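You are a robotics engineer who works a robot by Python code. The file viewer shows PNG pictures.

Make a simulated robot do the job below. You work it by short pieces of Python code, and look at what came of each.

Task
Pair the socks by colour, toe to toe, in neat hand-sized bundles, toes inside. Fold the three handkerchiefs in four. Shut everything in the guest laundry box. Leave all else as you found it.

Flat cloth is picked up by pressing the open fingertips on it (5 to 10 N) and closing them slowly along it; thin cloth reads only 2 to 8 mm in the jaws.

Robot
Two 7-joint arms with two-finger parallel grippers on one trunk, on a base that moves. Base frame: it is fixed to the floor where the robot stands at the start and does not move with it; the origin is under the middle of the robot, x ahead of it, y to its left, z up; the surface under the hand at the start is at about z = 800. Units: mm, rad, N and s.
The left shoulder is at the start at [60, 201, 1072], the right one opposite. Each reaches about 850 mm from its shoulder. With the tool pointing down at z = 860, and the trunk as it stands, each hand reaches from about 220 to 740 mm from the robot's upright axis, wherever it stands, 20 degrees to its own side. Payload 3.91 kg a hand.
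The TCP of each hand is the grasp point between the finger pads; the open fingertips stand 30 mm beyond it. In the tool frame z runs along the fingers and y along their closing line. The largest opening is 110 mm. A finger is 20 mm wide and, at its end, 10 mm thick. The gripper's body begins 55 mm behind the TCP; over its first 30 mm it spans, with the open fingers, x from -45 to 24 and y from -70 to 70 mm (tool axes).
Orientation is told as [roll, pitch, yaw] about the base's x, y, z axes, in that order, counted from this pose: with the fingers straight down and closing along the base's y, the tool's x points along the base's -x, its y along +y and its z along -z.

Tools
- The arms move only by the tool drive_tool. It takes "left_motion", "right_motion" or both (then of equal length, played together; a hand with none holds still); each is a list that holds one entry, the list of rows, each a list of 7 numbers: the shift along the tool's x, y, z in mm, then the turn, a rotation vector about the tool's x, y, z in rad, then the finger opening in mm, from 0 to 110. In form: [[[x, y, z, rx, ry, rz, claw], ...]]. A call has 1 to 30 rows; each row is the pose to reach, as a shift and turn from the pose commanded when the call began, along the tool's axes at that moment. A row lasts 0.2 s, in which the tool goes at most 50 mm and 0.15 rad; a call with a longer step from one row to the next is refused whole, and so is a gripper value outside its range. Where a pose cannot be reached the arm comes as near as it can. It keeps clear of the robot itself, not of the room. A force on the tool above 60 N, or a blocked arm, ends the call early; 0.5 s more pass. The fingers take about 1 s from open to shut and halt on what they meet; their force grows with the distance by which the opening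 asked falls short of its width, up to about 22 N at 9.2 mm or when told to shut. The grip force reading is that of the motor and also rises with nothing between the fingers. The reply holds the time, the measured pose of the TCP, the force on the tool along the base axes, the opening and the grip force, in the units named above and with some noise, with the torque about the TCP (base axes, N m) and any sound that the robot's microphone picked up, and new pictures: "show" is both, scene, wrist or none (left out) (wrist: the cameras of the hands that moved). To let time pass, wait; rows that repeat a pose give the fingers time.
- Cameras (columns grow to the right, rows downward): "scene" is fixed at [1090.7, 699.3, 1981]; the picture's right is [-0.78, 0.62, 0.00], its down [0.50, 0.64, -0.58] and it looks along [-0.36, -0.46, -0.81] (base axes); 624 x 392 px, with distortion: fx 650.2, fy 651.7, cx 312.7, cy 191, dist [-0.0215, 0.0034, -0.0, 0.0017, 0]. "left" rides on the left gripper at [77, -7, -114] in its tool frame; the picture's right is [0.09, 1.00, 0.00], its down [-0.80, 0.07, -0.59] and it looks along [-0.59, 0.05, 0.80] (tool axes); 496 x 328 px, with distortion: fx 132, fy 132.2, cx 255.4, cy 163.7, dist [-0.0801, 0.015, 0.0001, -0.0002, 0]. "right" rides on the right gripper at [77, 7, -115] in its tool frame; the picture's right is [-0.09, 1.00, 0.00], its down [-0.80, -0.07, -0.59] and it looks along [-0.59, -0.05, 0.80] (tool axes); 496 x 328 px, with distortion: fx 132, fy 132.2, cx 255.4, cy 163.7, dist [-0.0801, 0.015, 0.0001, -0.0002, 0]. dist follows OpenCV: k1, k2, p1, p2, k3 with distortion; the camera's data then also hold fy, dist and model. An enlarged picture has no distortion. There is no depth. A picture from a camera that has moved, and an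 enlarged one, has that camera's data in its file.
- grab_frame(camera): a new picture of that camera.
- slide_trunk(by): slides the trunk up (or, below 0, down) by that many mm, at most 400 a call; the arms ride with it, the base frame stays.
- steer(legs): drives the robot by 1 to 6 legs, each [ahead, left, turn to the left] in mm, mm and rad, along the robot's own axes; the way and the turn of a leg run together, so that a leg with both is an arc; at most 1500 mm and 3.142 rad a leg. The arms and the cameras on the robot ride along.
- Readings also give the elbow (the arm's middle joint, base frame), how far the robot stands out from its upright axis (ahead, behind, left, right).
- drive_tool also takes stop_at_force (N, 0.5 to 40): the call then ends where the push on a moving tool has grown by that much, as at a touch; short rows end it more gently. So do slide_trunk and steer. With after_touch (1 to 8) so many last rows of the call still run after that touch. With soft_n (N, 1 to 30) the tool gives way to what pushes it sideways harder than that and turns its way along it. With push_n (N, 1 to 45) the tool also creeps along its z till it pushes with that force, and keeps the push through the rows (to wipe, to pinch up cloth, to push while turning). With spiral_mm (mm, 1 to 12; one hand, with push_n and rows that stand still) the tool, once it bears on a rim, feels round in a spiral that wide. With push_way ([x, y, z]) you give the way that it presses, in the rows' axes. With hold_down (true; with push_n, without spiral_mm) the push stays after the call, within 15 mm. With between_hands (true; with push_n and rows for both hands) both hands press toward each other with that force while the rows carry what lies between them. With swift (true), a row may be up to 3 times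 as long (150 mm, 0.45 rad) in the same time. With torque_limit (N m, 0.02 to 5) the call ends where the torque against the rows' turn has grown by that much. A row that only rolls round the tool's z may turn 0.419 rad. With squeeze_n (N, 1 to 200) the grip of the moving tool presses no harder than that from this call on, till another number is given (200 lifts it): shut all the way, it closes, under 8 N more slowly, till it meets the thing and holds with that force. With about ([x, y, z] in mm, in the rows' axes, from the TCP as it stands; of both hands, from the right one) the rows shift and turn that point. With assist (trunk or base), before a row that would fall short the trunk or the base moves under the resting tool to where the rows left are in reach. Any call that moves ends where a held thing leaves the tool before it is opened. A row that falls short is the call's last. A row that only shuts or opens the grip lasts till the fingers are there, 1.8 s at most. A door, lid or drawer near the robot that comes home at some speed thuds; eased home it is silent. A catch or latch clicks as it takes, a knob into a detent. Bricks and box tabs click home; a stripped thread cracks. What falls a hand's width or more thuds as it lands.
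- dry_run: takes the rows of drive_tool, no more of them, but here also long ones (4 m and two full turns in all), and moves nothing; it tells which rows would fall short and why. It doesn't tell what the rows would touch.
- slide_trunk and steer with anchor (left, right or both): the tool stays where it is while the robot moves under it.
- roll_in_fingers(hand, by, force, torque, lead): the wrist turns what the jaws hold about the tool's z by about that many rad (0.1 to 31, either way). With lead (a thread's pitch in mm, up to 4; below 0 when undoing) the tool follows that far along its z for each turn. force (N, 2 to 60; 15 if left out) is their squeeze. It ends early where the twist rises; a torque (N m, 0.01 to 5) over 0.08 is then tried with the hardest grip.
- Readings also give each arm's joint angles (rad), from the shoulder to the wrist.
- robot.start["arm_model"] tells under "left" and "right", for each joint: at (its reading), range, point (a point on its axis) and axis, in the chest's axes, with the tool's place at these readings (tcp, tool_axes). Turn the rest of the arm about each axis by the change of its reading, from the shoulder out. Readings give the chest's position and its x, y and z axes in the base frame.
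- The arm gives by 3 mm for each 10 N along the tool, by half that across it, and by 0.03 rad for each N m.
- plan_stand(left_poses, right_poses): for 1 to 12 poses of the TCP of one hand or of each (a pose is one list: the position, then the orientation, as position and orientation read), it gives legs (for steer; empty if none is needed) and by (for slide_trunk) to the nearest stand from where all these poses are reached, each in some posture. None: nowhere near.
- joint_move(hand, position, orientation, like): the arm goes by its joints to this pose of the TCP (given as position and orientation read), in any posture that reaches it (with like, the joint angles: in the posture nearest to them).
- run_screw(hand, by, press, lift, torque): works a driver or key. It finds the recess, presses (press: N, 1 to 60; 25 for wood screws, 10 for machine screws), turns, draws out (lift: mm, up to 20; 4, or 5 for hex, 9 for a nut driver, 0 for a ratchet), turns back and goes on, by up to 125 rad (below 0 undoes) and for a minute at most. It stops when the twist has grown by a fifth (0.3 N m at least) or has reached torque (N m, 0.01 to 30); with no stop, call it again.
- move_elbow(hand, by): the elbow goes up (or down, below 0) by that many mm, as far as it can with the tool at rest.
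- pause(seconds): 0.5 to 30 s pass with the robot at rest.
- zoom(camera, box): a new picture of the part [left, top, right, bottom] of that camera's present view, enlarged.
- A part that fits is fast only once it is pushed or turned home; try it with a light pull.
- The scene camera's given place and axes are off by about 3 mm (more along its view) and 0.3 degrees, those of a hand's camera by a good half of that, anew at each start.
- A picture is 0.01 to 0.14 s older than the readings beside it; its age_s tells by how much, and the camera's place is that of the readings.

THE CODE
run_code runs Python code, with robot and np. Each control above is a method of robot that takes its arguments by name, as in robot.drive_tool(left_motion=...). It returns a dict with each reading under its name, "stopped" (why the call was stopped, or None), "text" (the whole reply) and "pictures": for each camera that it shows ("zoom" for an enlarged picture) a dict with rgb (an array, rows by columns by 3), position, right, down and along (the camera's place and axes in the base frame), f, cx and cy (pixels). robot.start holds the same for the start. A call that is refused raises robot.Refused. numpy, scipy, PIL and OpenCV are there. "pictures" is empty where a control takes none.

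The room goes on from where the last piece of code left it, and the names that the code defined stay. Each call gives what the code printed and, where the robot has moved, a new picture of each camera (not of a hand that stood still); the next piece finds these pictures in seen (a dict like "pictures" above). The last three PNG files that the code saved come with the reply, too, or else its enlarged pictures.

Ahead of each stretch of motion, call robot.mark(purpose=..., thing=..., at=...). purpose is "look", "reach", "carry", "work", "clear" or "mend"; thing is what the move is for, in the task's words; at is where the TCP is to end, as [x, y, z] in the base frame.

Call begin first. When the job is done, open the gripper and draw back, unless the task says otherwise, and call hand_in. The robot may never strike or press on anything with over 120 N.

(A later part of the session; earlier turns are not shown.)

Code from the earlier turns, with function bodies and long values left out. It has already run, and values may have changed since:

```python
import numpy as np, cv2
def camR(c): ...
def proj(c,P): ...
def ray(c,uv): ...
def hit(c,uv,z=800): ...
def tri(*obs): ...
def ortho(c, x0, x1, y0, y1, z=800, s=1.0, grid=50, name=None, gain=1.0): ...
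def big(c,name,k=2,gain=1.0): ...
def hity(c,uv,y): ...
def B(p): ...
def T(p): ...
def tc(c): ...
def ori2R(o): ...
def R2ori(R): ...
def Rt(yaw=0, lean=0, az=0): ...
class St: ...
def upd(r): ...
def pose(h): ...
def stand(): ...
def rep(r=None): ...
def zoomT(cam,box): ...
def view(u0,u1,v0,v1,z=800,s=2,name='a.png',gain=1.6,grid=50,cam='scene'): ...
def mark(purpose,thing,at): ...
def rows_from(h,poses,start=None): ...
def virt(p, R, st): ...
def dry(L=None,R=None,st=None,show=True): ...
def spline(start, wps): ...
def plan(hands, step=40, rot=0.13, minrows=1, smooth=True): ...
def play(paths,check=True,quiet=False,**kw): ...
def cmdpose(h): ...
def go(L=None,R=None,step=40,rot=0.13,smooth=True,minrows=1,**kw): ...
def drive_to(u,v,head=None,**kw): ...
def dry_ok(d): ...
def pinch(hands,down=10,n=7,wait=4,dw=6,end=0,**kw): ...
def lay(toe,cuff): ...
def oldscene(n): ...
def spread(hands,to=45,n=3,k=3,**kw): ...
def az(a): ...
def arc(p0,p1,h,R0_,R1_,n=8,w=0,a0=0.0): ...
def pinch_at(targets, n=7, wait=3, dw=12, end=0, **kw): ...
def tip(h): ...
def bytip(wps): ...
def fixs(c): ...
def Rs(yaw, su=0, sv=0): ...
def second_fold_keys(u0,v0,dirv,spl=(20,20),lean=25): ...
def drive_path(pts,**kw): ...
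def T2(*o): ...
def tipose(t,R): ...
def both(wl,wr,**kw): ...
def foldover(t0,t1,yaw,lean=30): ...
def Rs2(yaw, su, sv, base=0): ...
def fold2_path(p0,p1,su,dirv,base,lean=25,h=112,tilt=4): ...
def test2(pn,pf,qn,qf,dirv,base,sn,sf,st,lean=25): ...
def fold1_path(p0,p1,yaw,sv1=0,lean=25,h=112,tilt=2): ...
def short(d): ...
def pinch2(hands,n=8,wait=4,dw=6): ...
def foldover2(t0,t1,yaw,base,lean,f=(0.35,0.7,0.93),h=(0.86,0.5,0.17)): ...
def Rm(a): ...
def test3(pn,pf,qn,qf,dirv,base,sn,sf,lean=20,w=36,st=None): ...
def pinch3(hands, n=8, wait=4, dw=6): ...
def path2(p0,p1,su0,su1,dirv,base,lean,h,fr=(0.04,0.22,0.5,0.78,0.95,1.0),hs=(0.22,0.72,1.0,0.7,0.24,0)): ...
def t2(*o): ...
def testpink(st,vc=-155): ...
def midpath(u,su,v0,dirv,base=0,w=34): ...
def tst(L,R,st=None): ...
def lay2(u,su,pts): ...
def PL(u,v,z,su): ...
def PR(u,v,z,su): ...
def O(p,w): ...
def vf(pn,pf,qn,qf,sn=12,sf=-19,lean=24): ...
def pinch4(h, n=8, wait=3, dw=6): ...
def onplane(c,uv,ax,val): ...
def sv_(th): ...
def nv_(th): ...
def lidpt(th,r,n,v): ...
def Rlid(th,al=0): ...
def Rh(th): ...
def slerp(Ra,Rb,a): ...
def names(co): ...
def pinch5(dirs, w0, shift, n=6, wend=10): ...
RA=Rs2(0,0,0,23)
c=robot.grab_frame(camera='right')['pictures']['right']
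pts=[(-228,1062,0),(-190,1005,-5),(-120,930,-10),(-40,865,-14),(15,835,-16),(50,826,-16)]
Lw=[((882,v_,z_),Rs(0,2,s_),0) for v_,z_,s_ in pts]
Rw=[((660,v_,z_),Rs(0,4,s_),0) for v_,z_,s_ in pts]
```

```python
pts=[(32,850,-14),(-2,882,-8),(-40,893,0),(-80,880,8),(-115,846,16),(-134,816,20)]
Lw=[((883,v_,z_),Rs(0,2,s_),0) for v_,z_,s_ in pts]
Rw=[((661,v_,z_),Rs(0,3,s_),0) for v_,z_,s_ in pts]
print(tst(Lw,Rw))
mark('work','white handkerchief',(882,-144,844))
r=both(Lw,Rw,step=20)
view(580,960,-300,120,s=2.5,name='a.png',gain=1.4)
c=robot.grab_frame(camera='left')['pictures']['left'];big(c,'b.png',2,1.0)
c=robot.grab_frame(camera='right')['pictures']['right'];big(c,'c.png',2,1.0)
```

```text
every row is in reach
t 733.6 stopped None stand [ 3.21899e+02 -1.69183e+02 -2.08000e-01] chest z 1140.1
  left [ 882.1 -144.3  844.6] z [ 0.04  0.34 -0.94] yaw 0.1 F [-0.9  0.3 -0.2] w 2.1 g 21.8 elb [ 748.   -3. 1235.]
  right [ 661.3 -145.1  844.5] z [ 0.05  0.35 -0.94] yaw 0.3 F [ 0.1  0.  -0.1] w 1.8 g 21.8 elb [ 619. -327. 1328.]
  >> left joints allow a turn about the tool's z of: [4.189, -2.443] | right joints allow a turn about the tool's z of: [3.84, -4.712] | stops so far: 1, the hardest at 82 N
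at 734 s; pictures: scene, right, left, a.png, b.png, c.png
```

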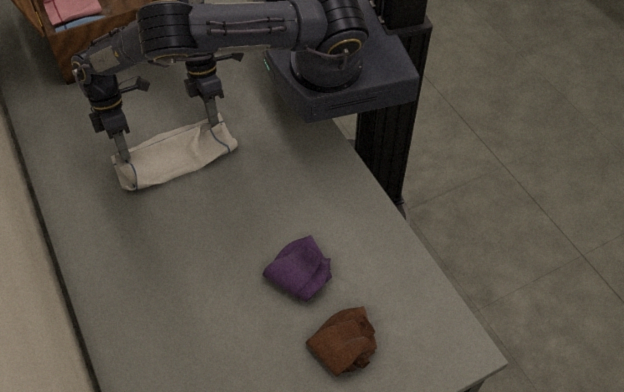

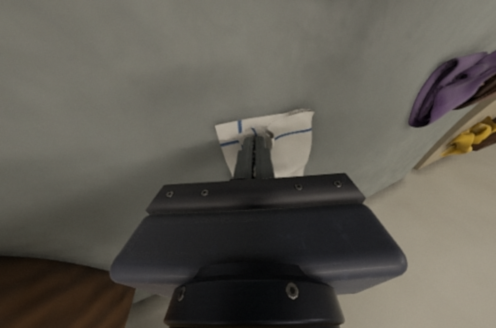

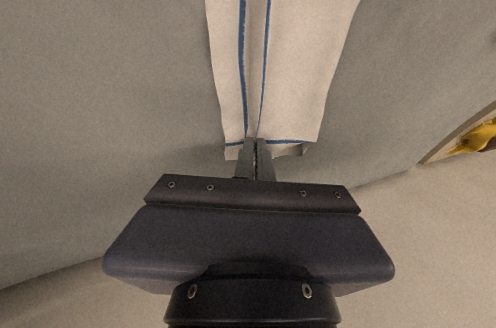

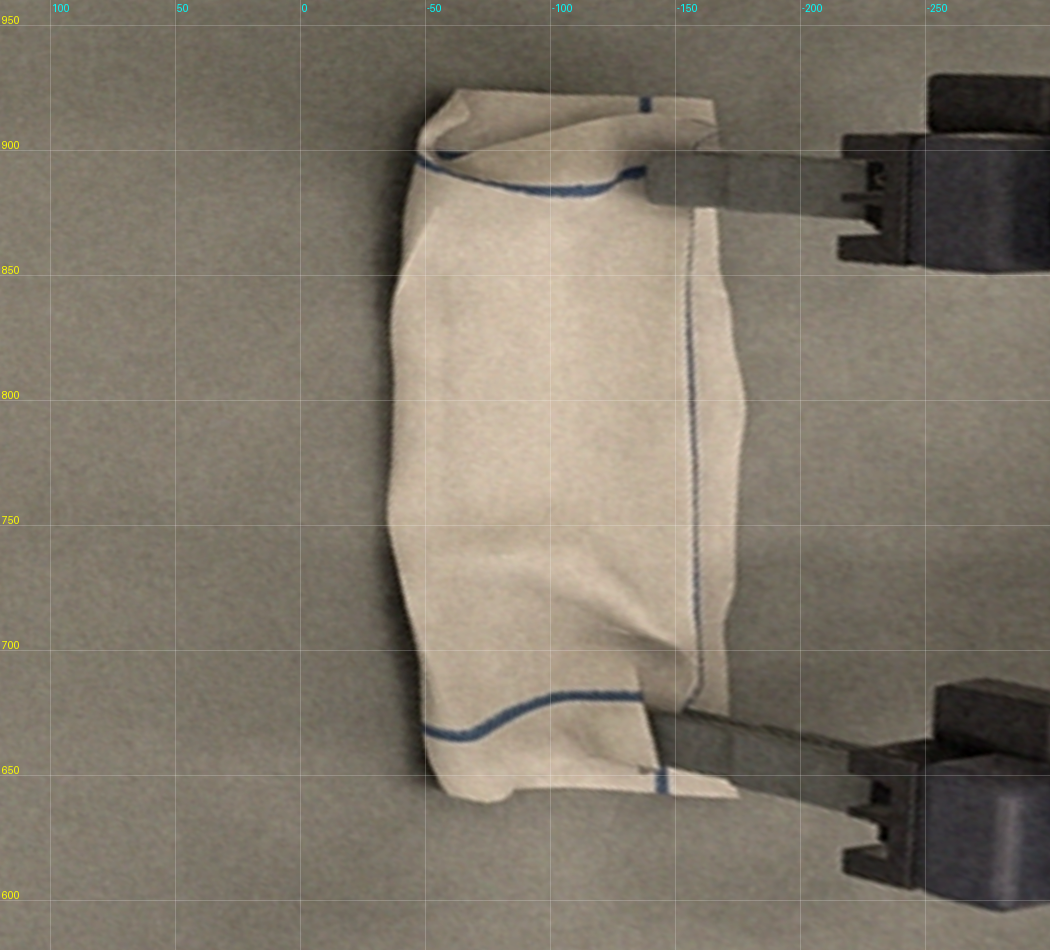

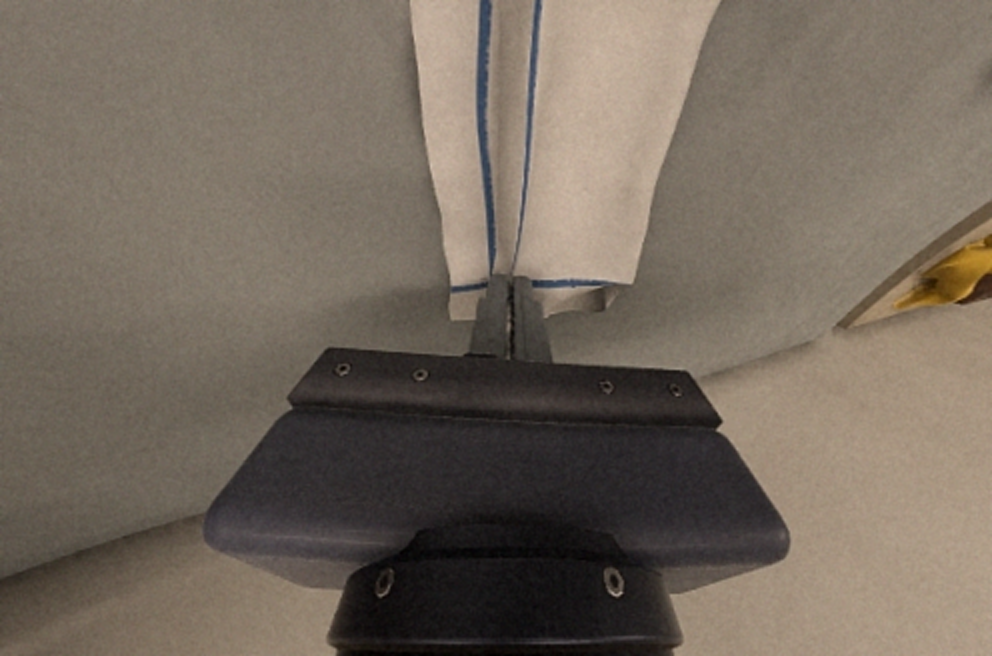

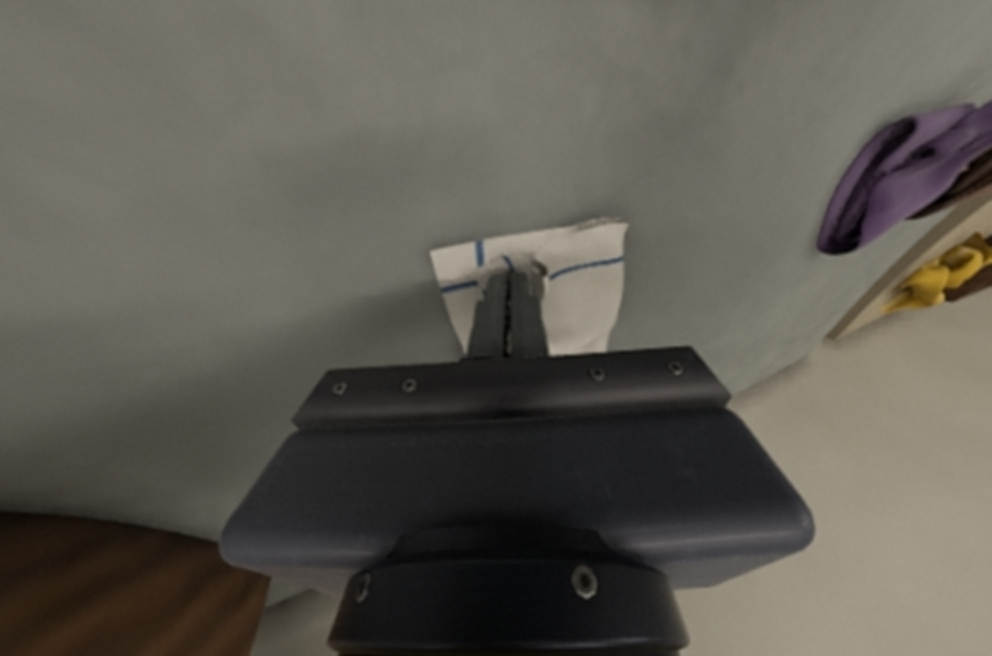

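```python
mark('clear','white handkerchief',(882,-185,925))
RL=Rs(0,2,20);RR=Rs(0,3,20)
r=both([((883,-138,816),RL,18)],[((661,-138,816),RR,18)],minrows=3,quiet=True)
r=both([((883,-153,815),RL,18),((883,-168,822),Rs(0,2,18),20),((883,-180,895),Rs(0,0,6),34)],[((661,-153,815),RR,18),((661,-168,822),Rs(0,3,18),20),((661,-180,895),Rs(0,0,6),34)],step=20)
view(580,960,-260,60,s=3,name='a.png',gain=1.4)
c=robot.grab_frame(camera='left')['pictures']['left'];big(c,'b.png',2,1.0)
c=robot.grab_frame(camera='right')['pictures']['right'];big(c,'c.png',2,1.0)
```

```text
t 736.4 stopped None stand [ 3.21899e+02 -1.69183e+02 -2.08000e-01] chest z 1139.8
  left [ 883.1 -183.4  924.7] z [-0.    0.11 -0.99] yaw -0.0 F [-0.8  0.3 -0.2] w 33.9 g 0.2 elb [ 735.   29. 1274.]
  right [ 660.4 -183.1  925.1] z [ 0.    0.11 -0.99] yaw -0.5 F [ 0.  -0.1  0. ] w 33.8 g 0.0 elb [ 536. -293. 1404.]
  >> left joints allow a turn about the tool's z of: [4.014, -2.793] | right joints allow a turn about the tool's z of: [3.491, -4.538] | stops so far: 1, the hardest at 82 N
at 736 s; pictures: scene, right, left, a.png, b.png, c.png
```

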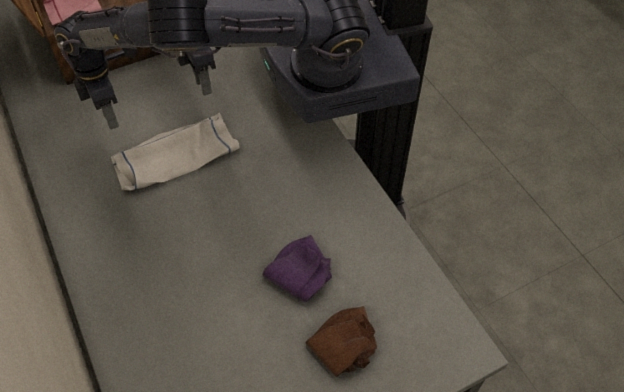

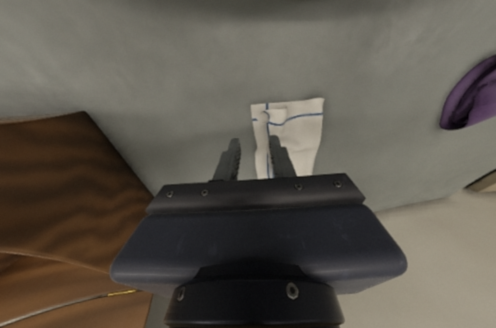

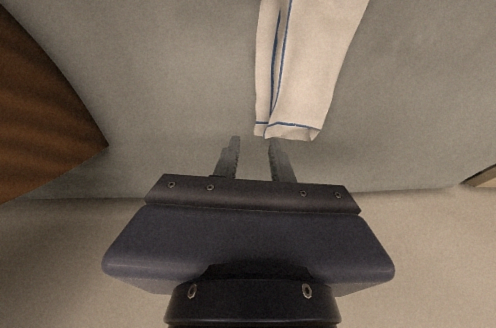

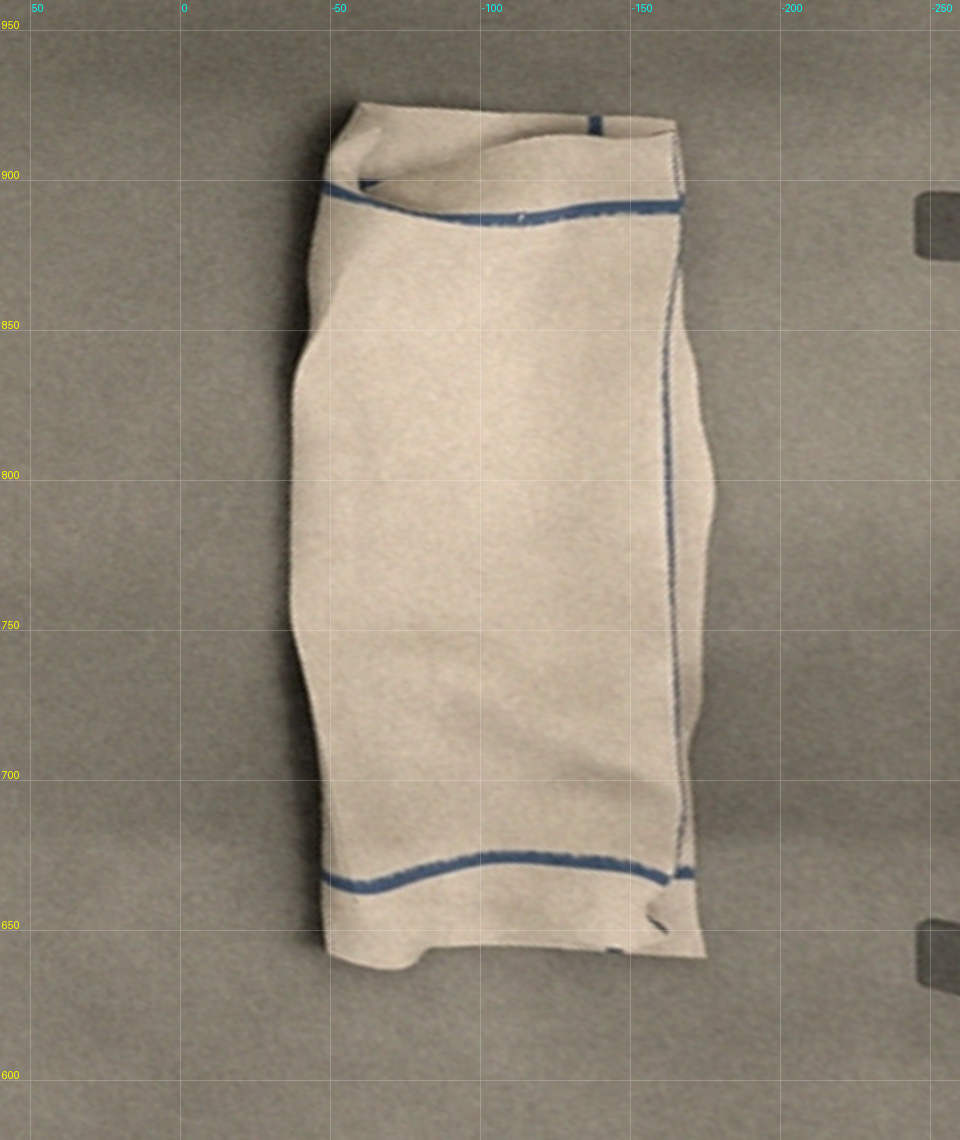

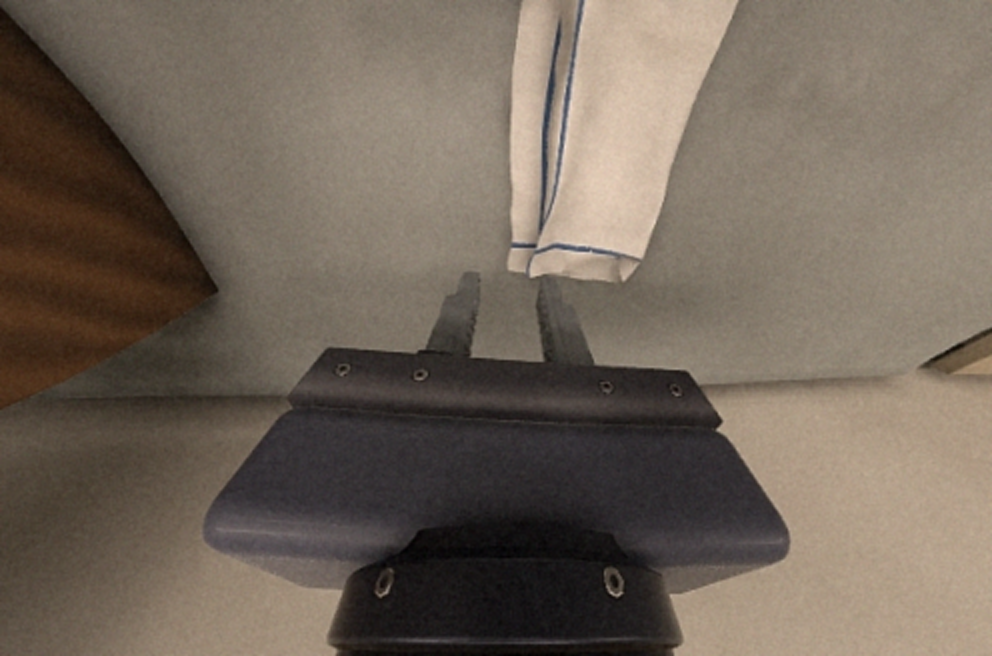

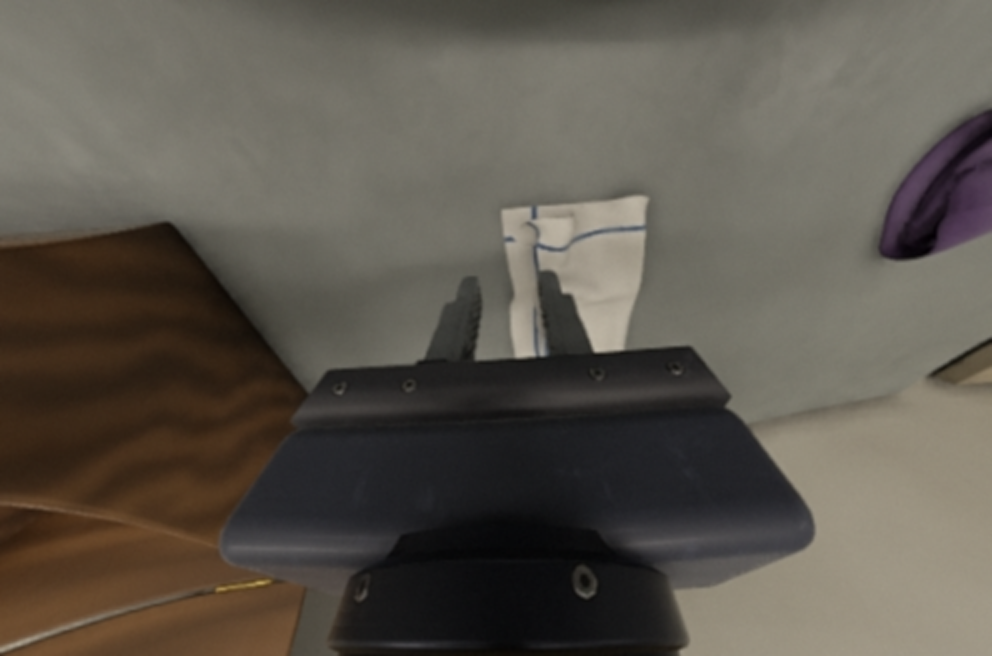

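```python
big(zoomT('left',[220,0,380,150]),'a.png',2,1.0)
big(zoomT('right',[230,80,340,180]),'b.png',2,1.1)
big(zoomT('scene',[100,100,250,200]),'c.png',2,1.4)
```

```text
at 736 s; pictures: a.png, b.png, c.png
```

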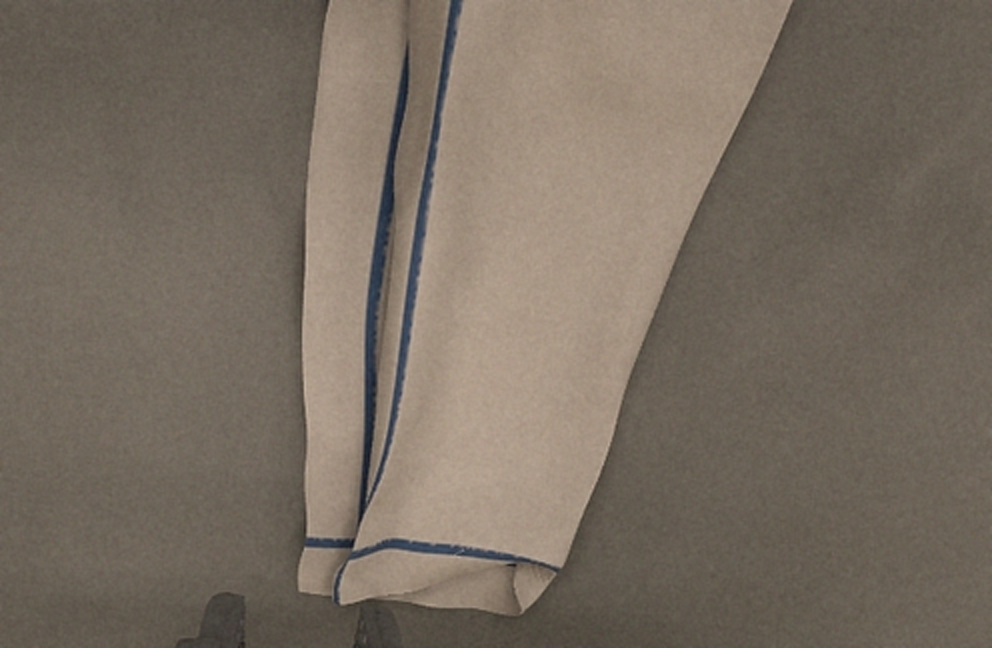

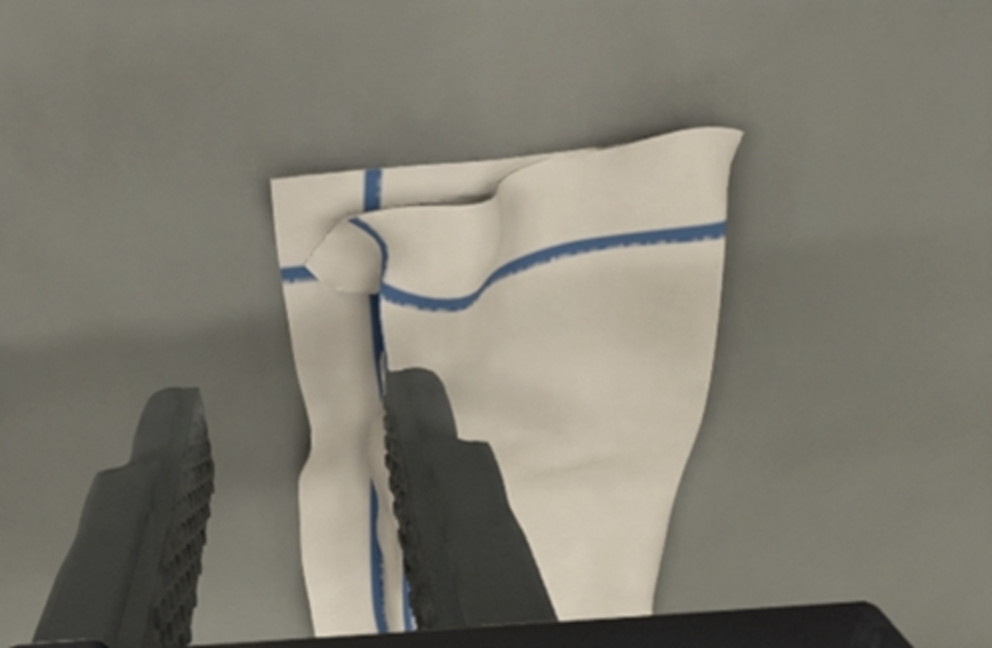

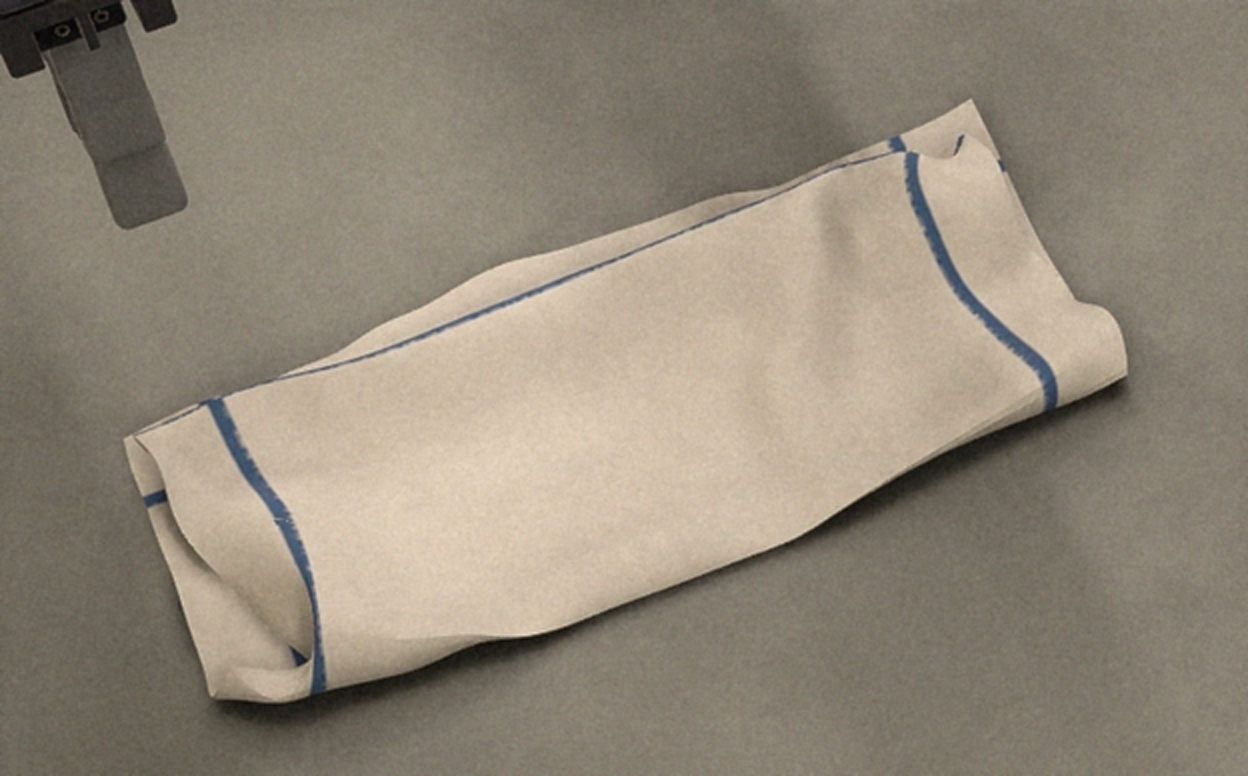

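```python
za=zoomT('left',[220,0,380,150]);zb_=zoomT('right',[230,80,340,180]);zc=zoomT('scene',[100,100,250,200])
zc['position']=zc['position']+np.array([-6.5,-3,0])
print('far cross top',t2((za,(353,558)),(zc,(217,402))))
print('near cross top',t2((zb_,(384,293)),(zc,(910,153))))
for zz in (815,825,832):
    print(zz,[hit(za,np.array(p)/2,zz).round(0) for p in [(457,5),(420,250),(385,450)]],[hit(zc,np.array(p)/2,zz).round(0) for p in [(700,222),(520,297),(330,367)]])
print('lower edge',[hit(za,np.array(p)/2,801).round(0) for p in [(328,5),(303,300),(305,520)]],[hit(zb_,np.array(p)/2,801).round(0) for p in [(271,180),(305,420),(312,630)]])
print('hem foot',[hit(za,np.array(p)/2,803).round(0) for p in [(408,30),(396,200),(378,440)]])
```

```text
far cross top (array([ 885.7, -148.8,  822.2]), array([1.3, 1.3]))
near cross top (array([ 663.9, -147.9,  818.9]), array([0.5, 0.5]))
815 [array([ 731., -141.,  815.]), array([ 782., -140.,  815.]), array([ 844., -141.,  815.])] [array([ 731., -155.,  815.]), array([ 790., -152.,  815.]), array([ 850., -152.,  815.])]
825 [array([ 734., -144.,  825.]), array([ 783., -143.,  825.]), array([ 842., -144.,  825.])] [array([ 733., -146.,  825.]), array([ 791., -143.,  825.]), array([ 851., -143.,  825.])]
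832 [array([ 737., -146.,  832.]), array([ 784., -145.,  832.]), array([ 841., -146.,  832.])] [array([ 734., -140.,  832.]), array([ 792., -137.,  832.]), array([ 851., -137.,  832.])]
lower edge [array([ 731., -176.,  801.]), array([ 798., -177.,  801.]), array([ 878., -169.,  801.])] [array([ 634., -175.,  801.]), array([ 709., -172.,  801.]), array([ 802., -178.,  801.])]
hem foot [array([ 733., -152.,  803.]), array([ 769., -148.,  803.]), array([ 842., -141.,  803.])]
at 736 s; pictures: 1223_zoom.png, 1224_zoom.png, 1225_zoom.png
```

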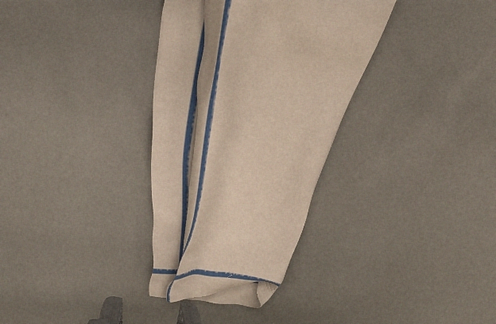

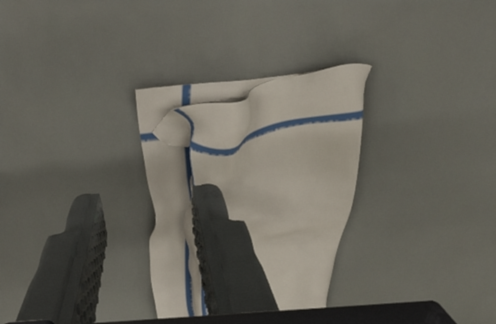

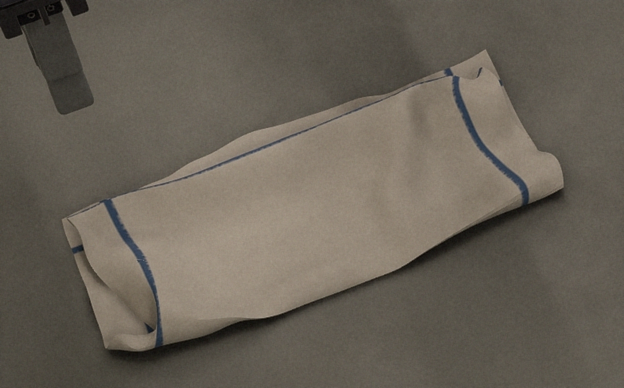

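```python
mark('mend','white handkerchief',(872,-143,843))
RL=Rs(0,-2,0);RR=Rs(0,2,0)
Lw=[((874,-150,860),RL,28),((872,-144,835),RL,26),((872,-144,811),RL,26)]
Rw=[((684,-150,860),RR,28),((688,-143,835),RR,26),((688,-143,811),RR,26)]
print(tst(Lw,Rw))
r=both(Lw,Rw,step=18,quiet=True)
r=both([((872,-144,811),RL,w_) for w_ in (18,10,0)],[((688,-143,811),RR,w_) for w_ in (18,10,0)],minrows=3)
c=robot.grab_frame(camera='left')['pictures']['left'];big(zoomT('left',[180,0,380,190]),'a.png',2,1.0)
big(zoomT('right',[180,70,340,190]),'b.png',2,1.1)
big(zoomT('scene',[100,100,250,200]),'c.png',2,1.4)
```

```text
every row is in reach
t 745.0 stopped None stand [ 3.21899e+02 -1.69183e+02 -2.08000e-01] chest z 1139.8
  left [ 873.  -143.8  841.2] z [-0.03  0.   -1.  ] yaw -0.1 F [-0.5  0.4  0.3] w 2.2 g 4.8 elb [ 746.   69. 1233.]
  right [ 686.4 -143.   841.4] z [ 0.04 -0.   -1.  ] yaw -0.0 F [ 0.2 -0.2  0.5] w 2.2 g 7.9 elb [ 563. -207. 1331.]
  >> left joints allow a turn about the tool's z of: [4.014, -2.793] | right joints allow a turn about the tool's z of: [3.316, -4.538] | stops so far: 1, the hardest at 82 N
at 745 s; pictures: scene, right, left, a.png, b.png, c.png
```

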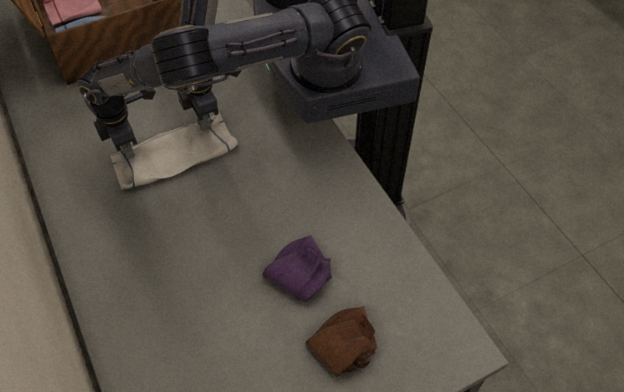

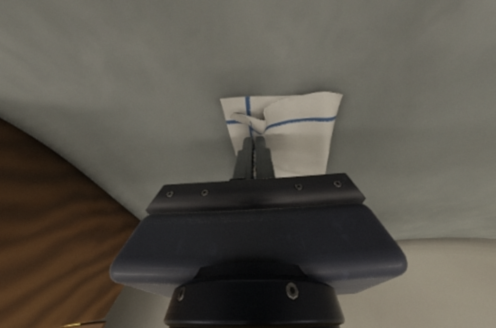

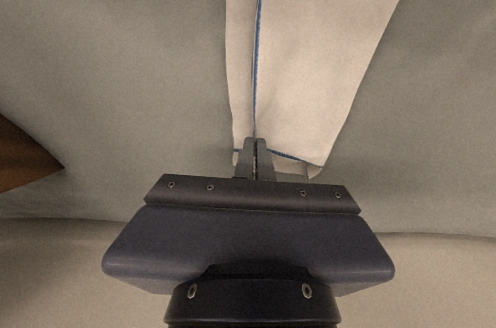

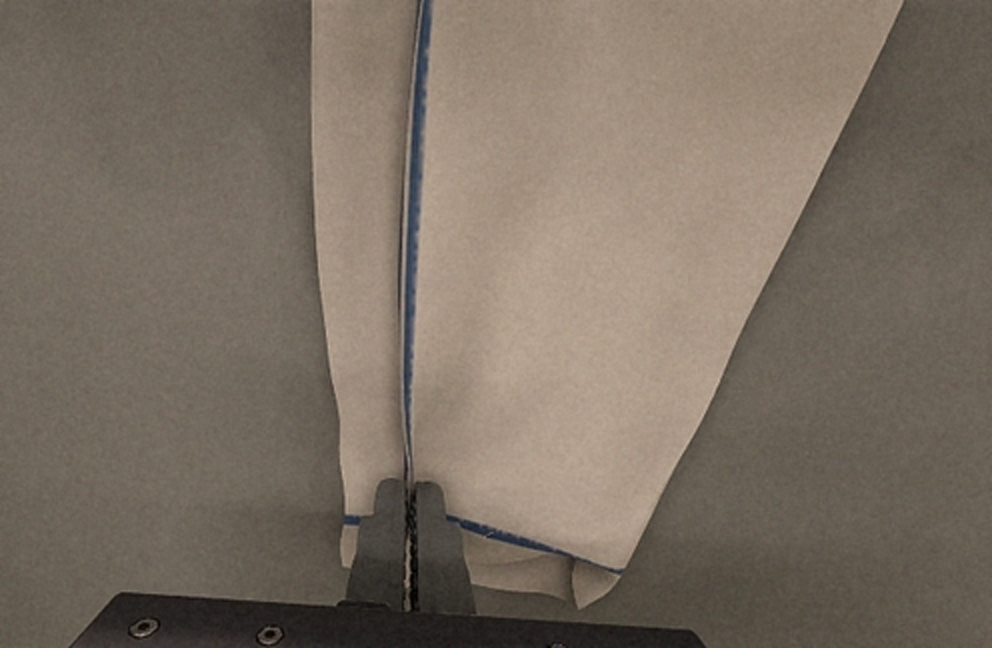

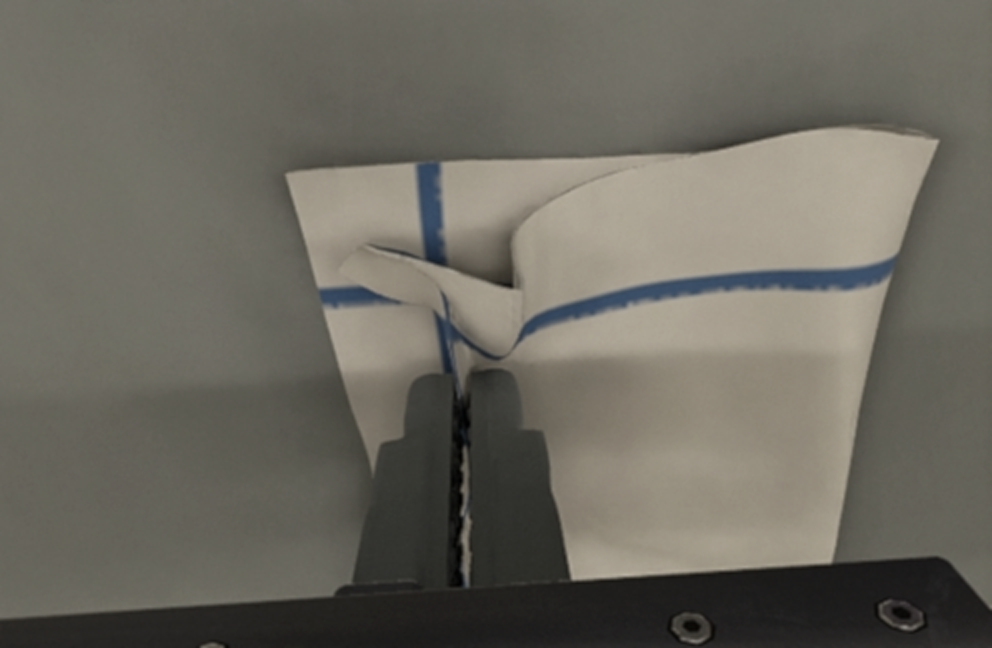

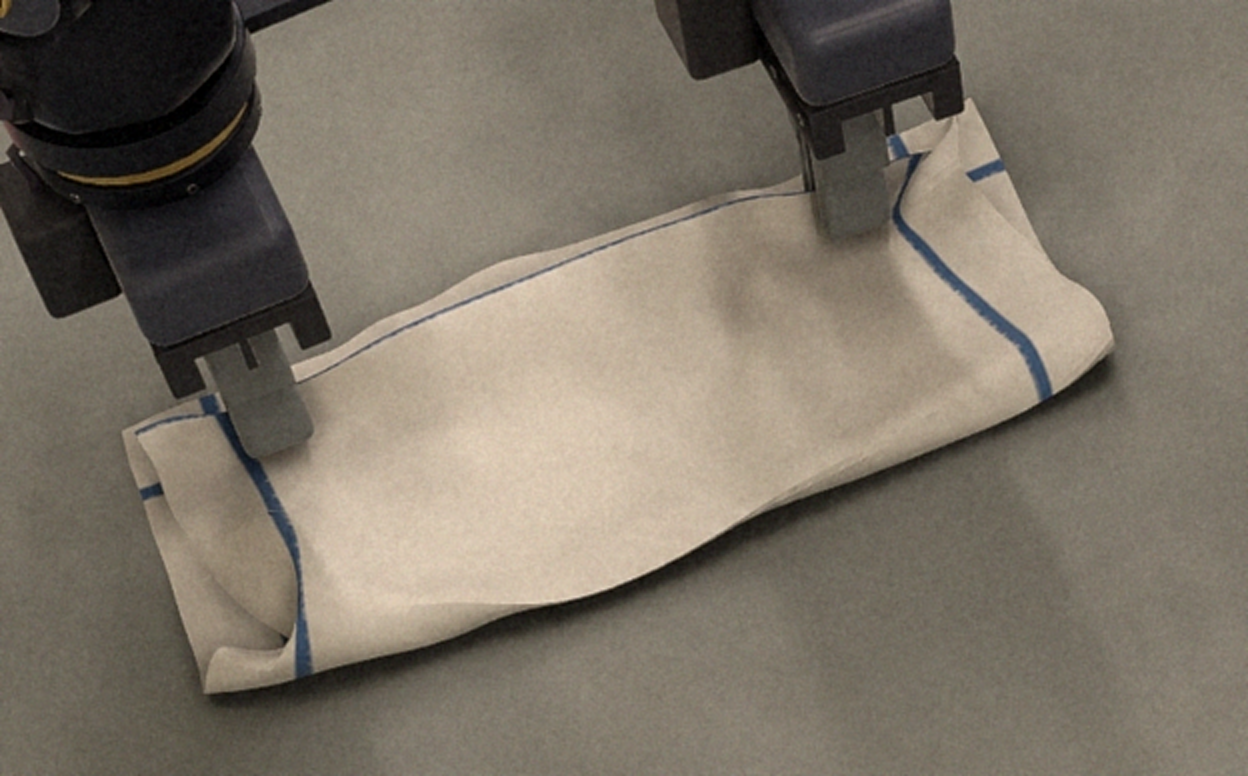

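```python
pts=[(-152,826,-10),(-170,824,-24),(-172,812,-26),(-155,808,-22),(-136,807,-16)]
Lw=[((872,v_,z_),Rs(0,-2,s_),0) for v_,z_,s_ in pts]
Rw=[((688,v_,z_),Rs(0,2,s_),0) for v_,z_,s_ in pts]
print(tst(Lw,Rw))
r=both(Lw,Rw,step=9)
big(zoomT('left',[180,0,380,190]),'a.png',2,1.0)
big(zoomT('right',[180,70,340,190]),'b.png',2,1.1)
big(zoomT('scene',[100,100,250,200]),'c.png',2,1.4)
```

```text
every row is in reach
t 747.2 stopped None stand [ 3.21899e+02 -1.69183e+02 -2.08000e-01] chest z 1140.7
  left [ 873.2 -127.6  836.1] z [-0.04 -0.27 -0.96] yaw 0.3 F [-0.6 -0.3  1.8] w 2.9 g 5.5 elb [ 732.  139. 1211.]
  right [ 687.6 -127.3  836.3] z [ 0.03 -0.28 -0.96] yaw 0.0 F [ 0.3 -0.6  1.8] w 3.0 g 9.6 elb [ 522. -136. 1296.]
  >> left joints allow a turn about the tool's z of: [3.84, -3.316] | right joints allow a turn about the tool's z of: [1.92, -4.538] | stops so far: 1, the hardest at 82 N
at 747 s; pictures: scene, right, left, a.png, b.png, c.png
```

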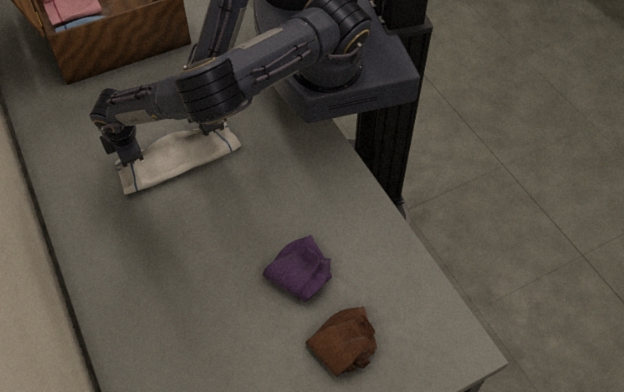

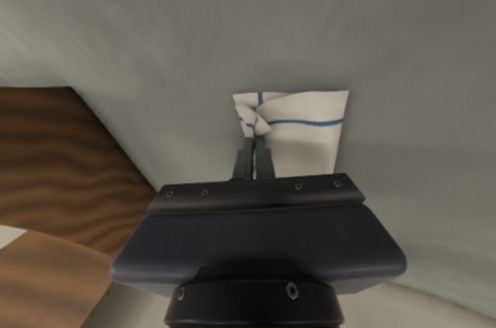

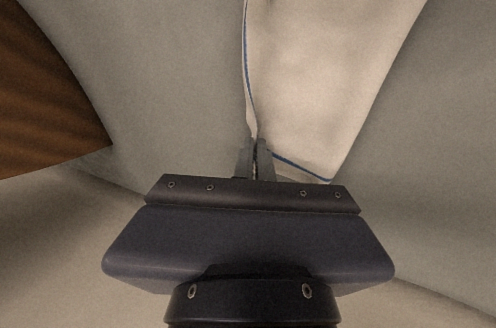

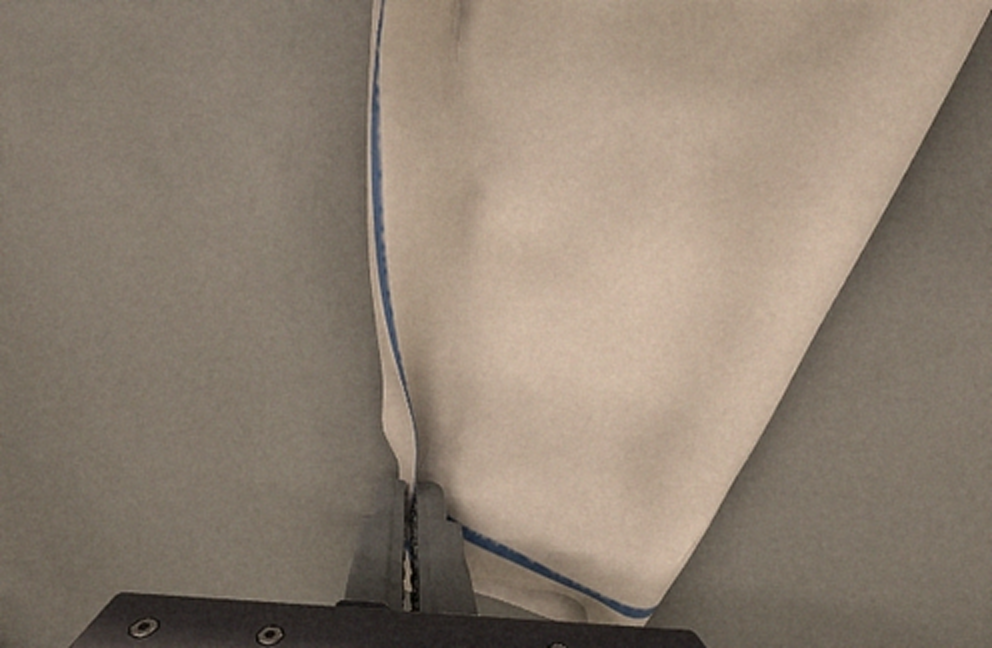

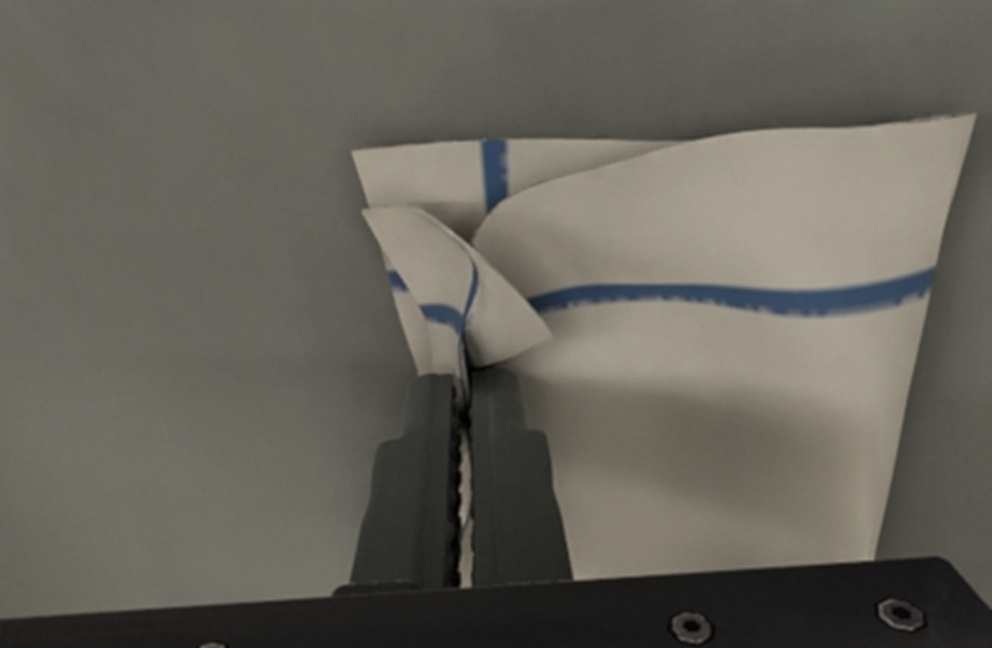

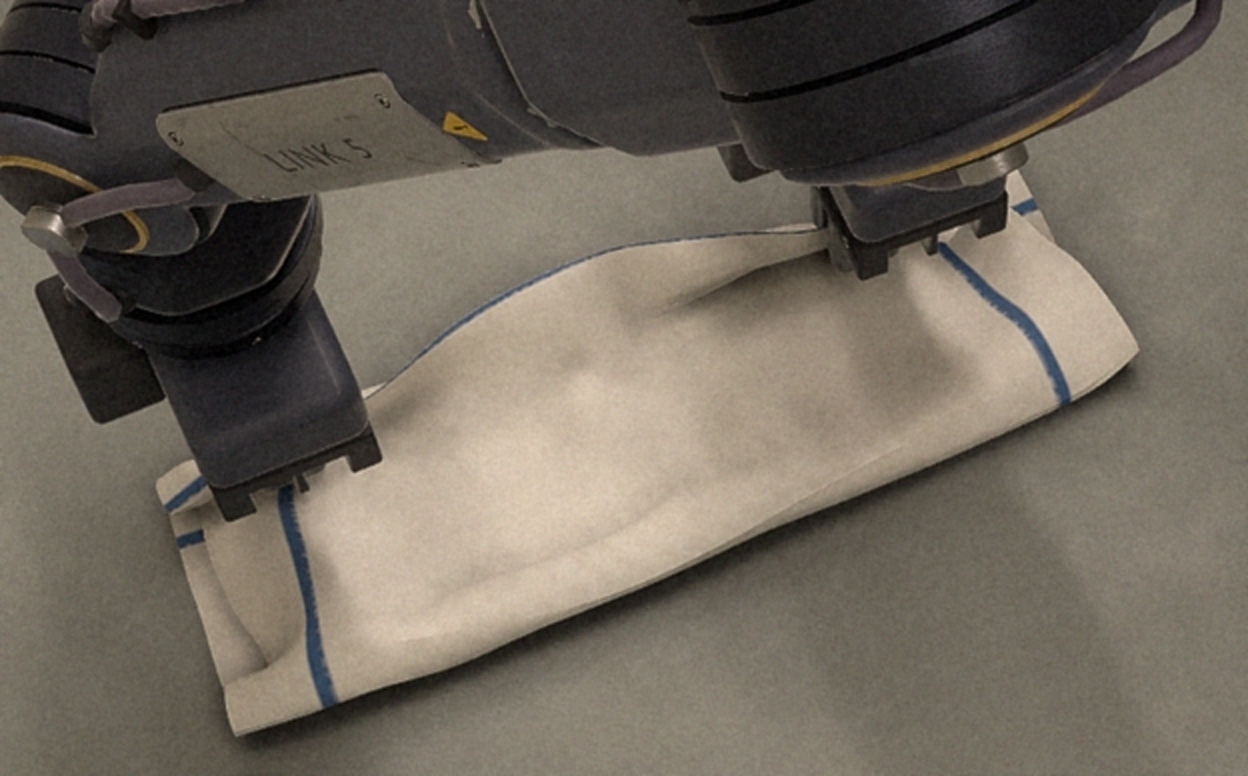

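```python
RL=Rs(0,-2,-14);RR=Rs(0,2,-14)
r=both([((872,-135,811),RL,24)],[((688,-135,811),RR,24)],minrows=3,quiet=True)
r=both([((868,-140,835),Rs(0,-2,-8),24),((860,-165,872),Rs(0,-3,0),24)],[((686,-140,835),Rs(0,2,-8),24),((670,-165,872),Rs(0,3,0),24)],step=20)
za=zoomT('left',[200,0,380,160]);zb_=zoomT('right',[200,60,360,190]);zc=zoomT('scene',[100,100,250,200]);zc['position']=zc['position']+np.array([-6.5,-3,0])
big(za,'a.png',2,1.0);big(zb_,'b.png',2,1.1);big(zc,'c.png',2,1.4)
```

```text
t 749.8 stopped None stand [ 3.21899e+02 -1.69183e+02 -2.08000e-01] chest z 1139.4
  left [ 861.7 -166.2  902.4] z [-0.05  0.   -1.  ] yaw 0.4 F [-0.7  0.2 -0.2] w 23.7 g 0.2 elb [ 734.   66. 1266.]
  right [ 668.4 -165.6  902.8] z [ 0.05  0.   -1.  ] yaw 0.0 F [ 0.1  0.2 -0.6] w 23.8 g 0.1 elb [ 528. -237. 1385.]
  >> left joints allow a turn about the tool's z of: [4.014, -2.793] | right joints allow a turn about the tool's z of: [3.316, -4.538] | stops so far: 1, the hardest at 82 N
at 750 s; pictures: scene, right, left, a.png, b.png, c.png
```

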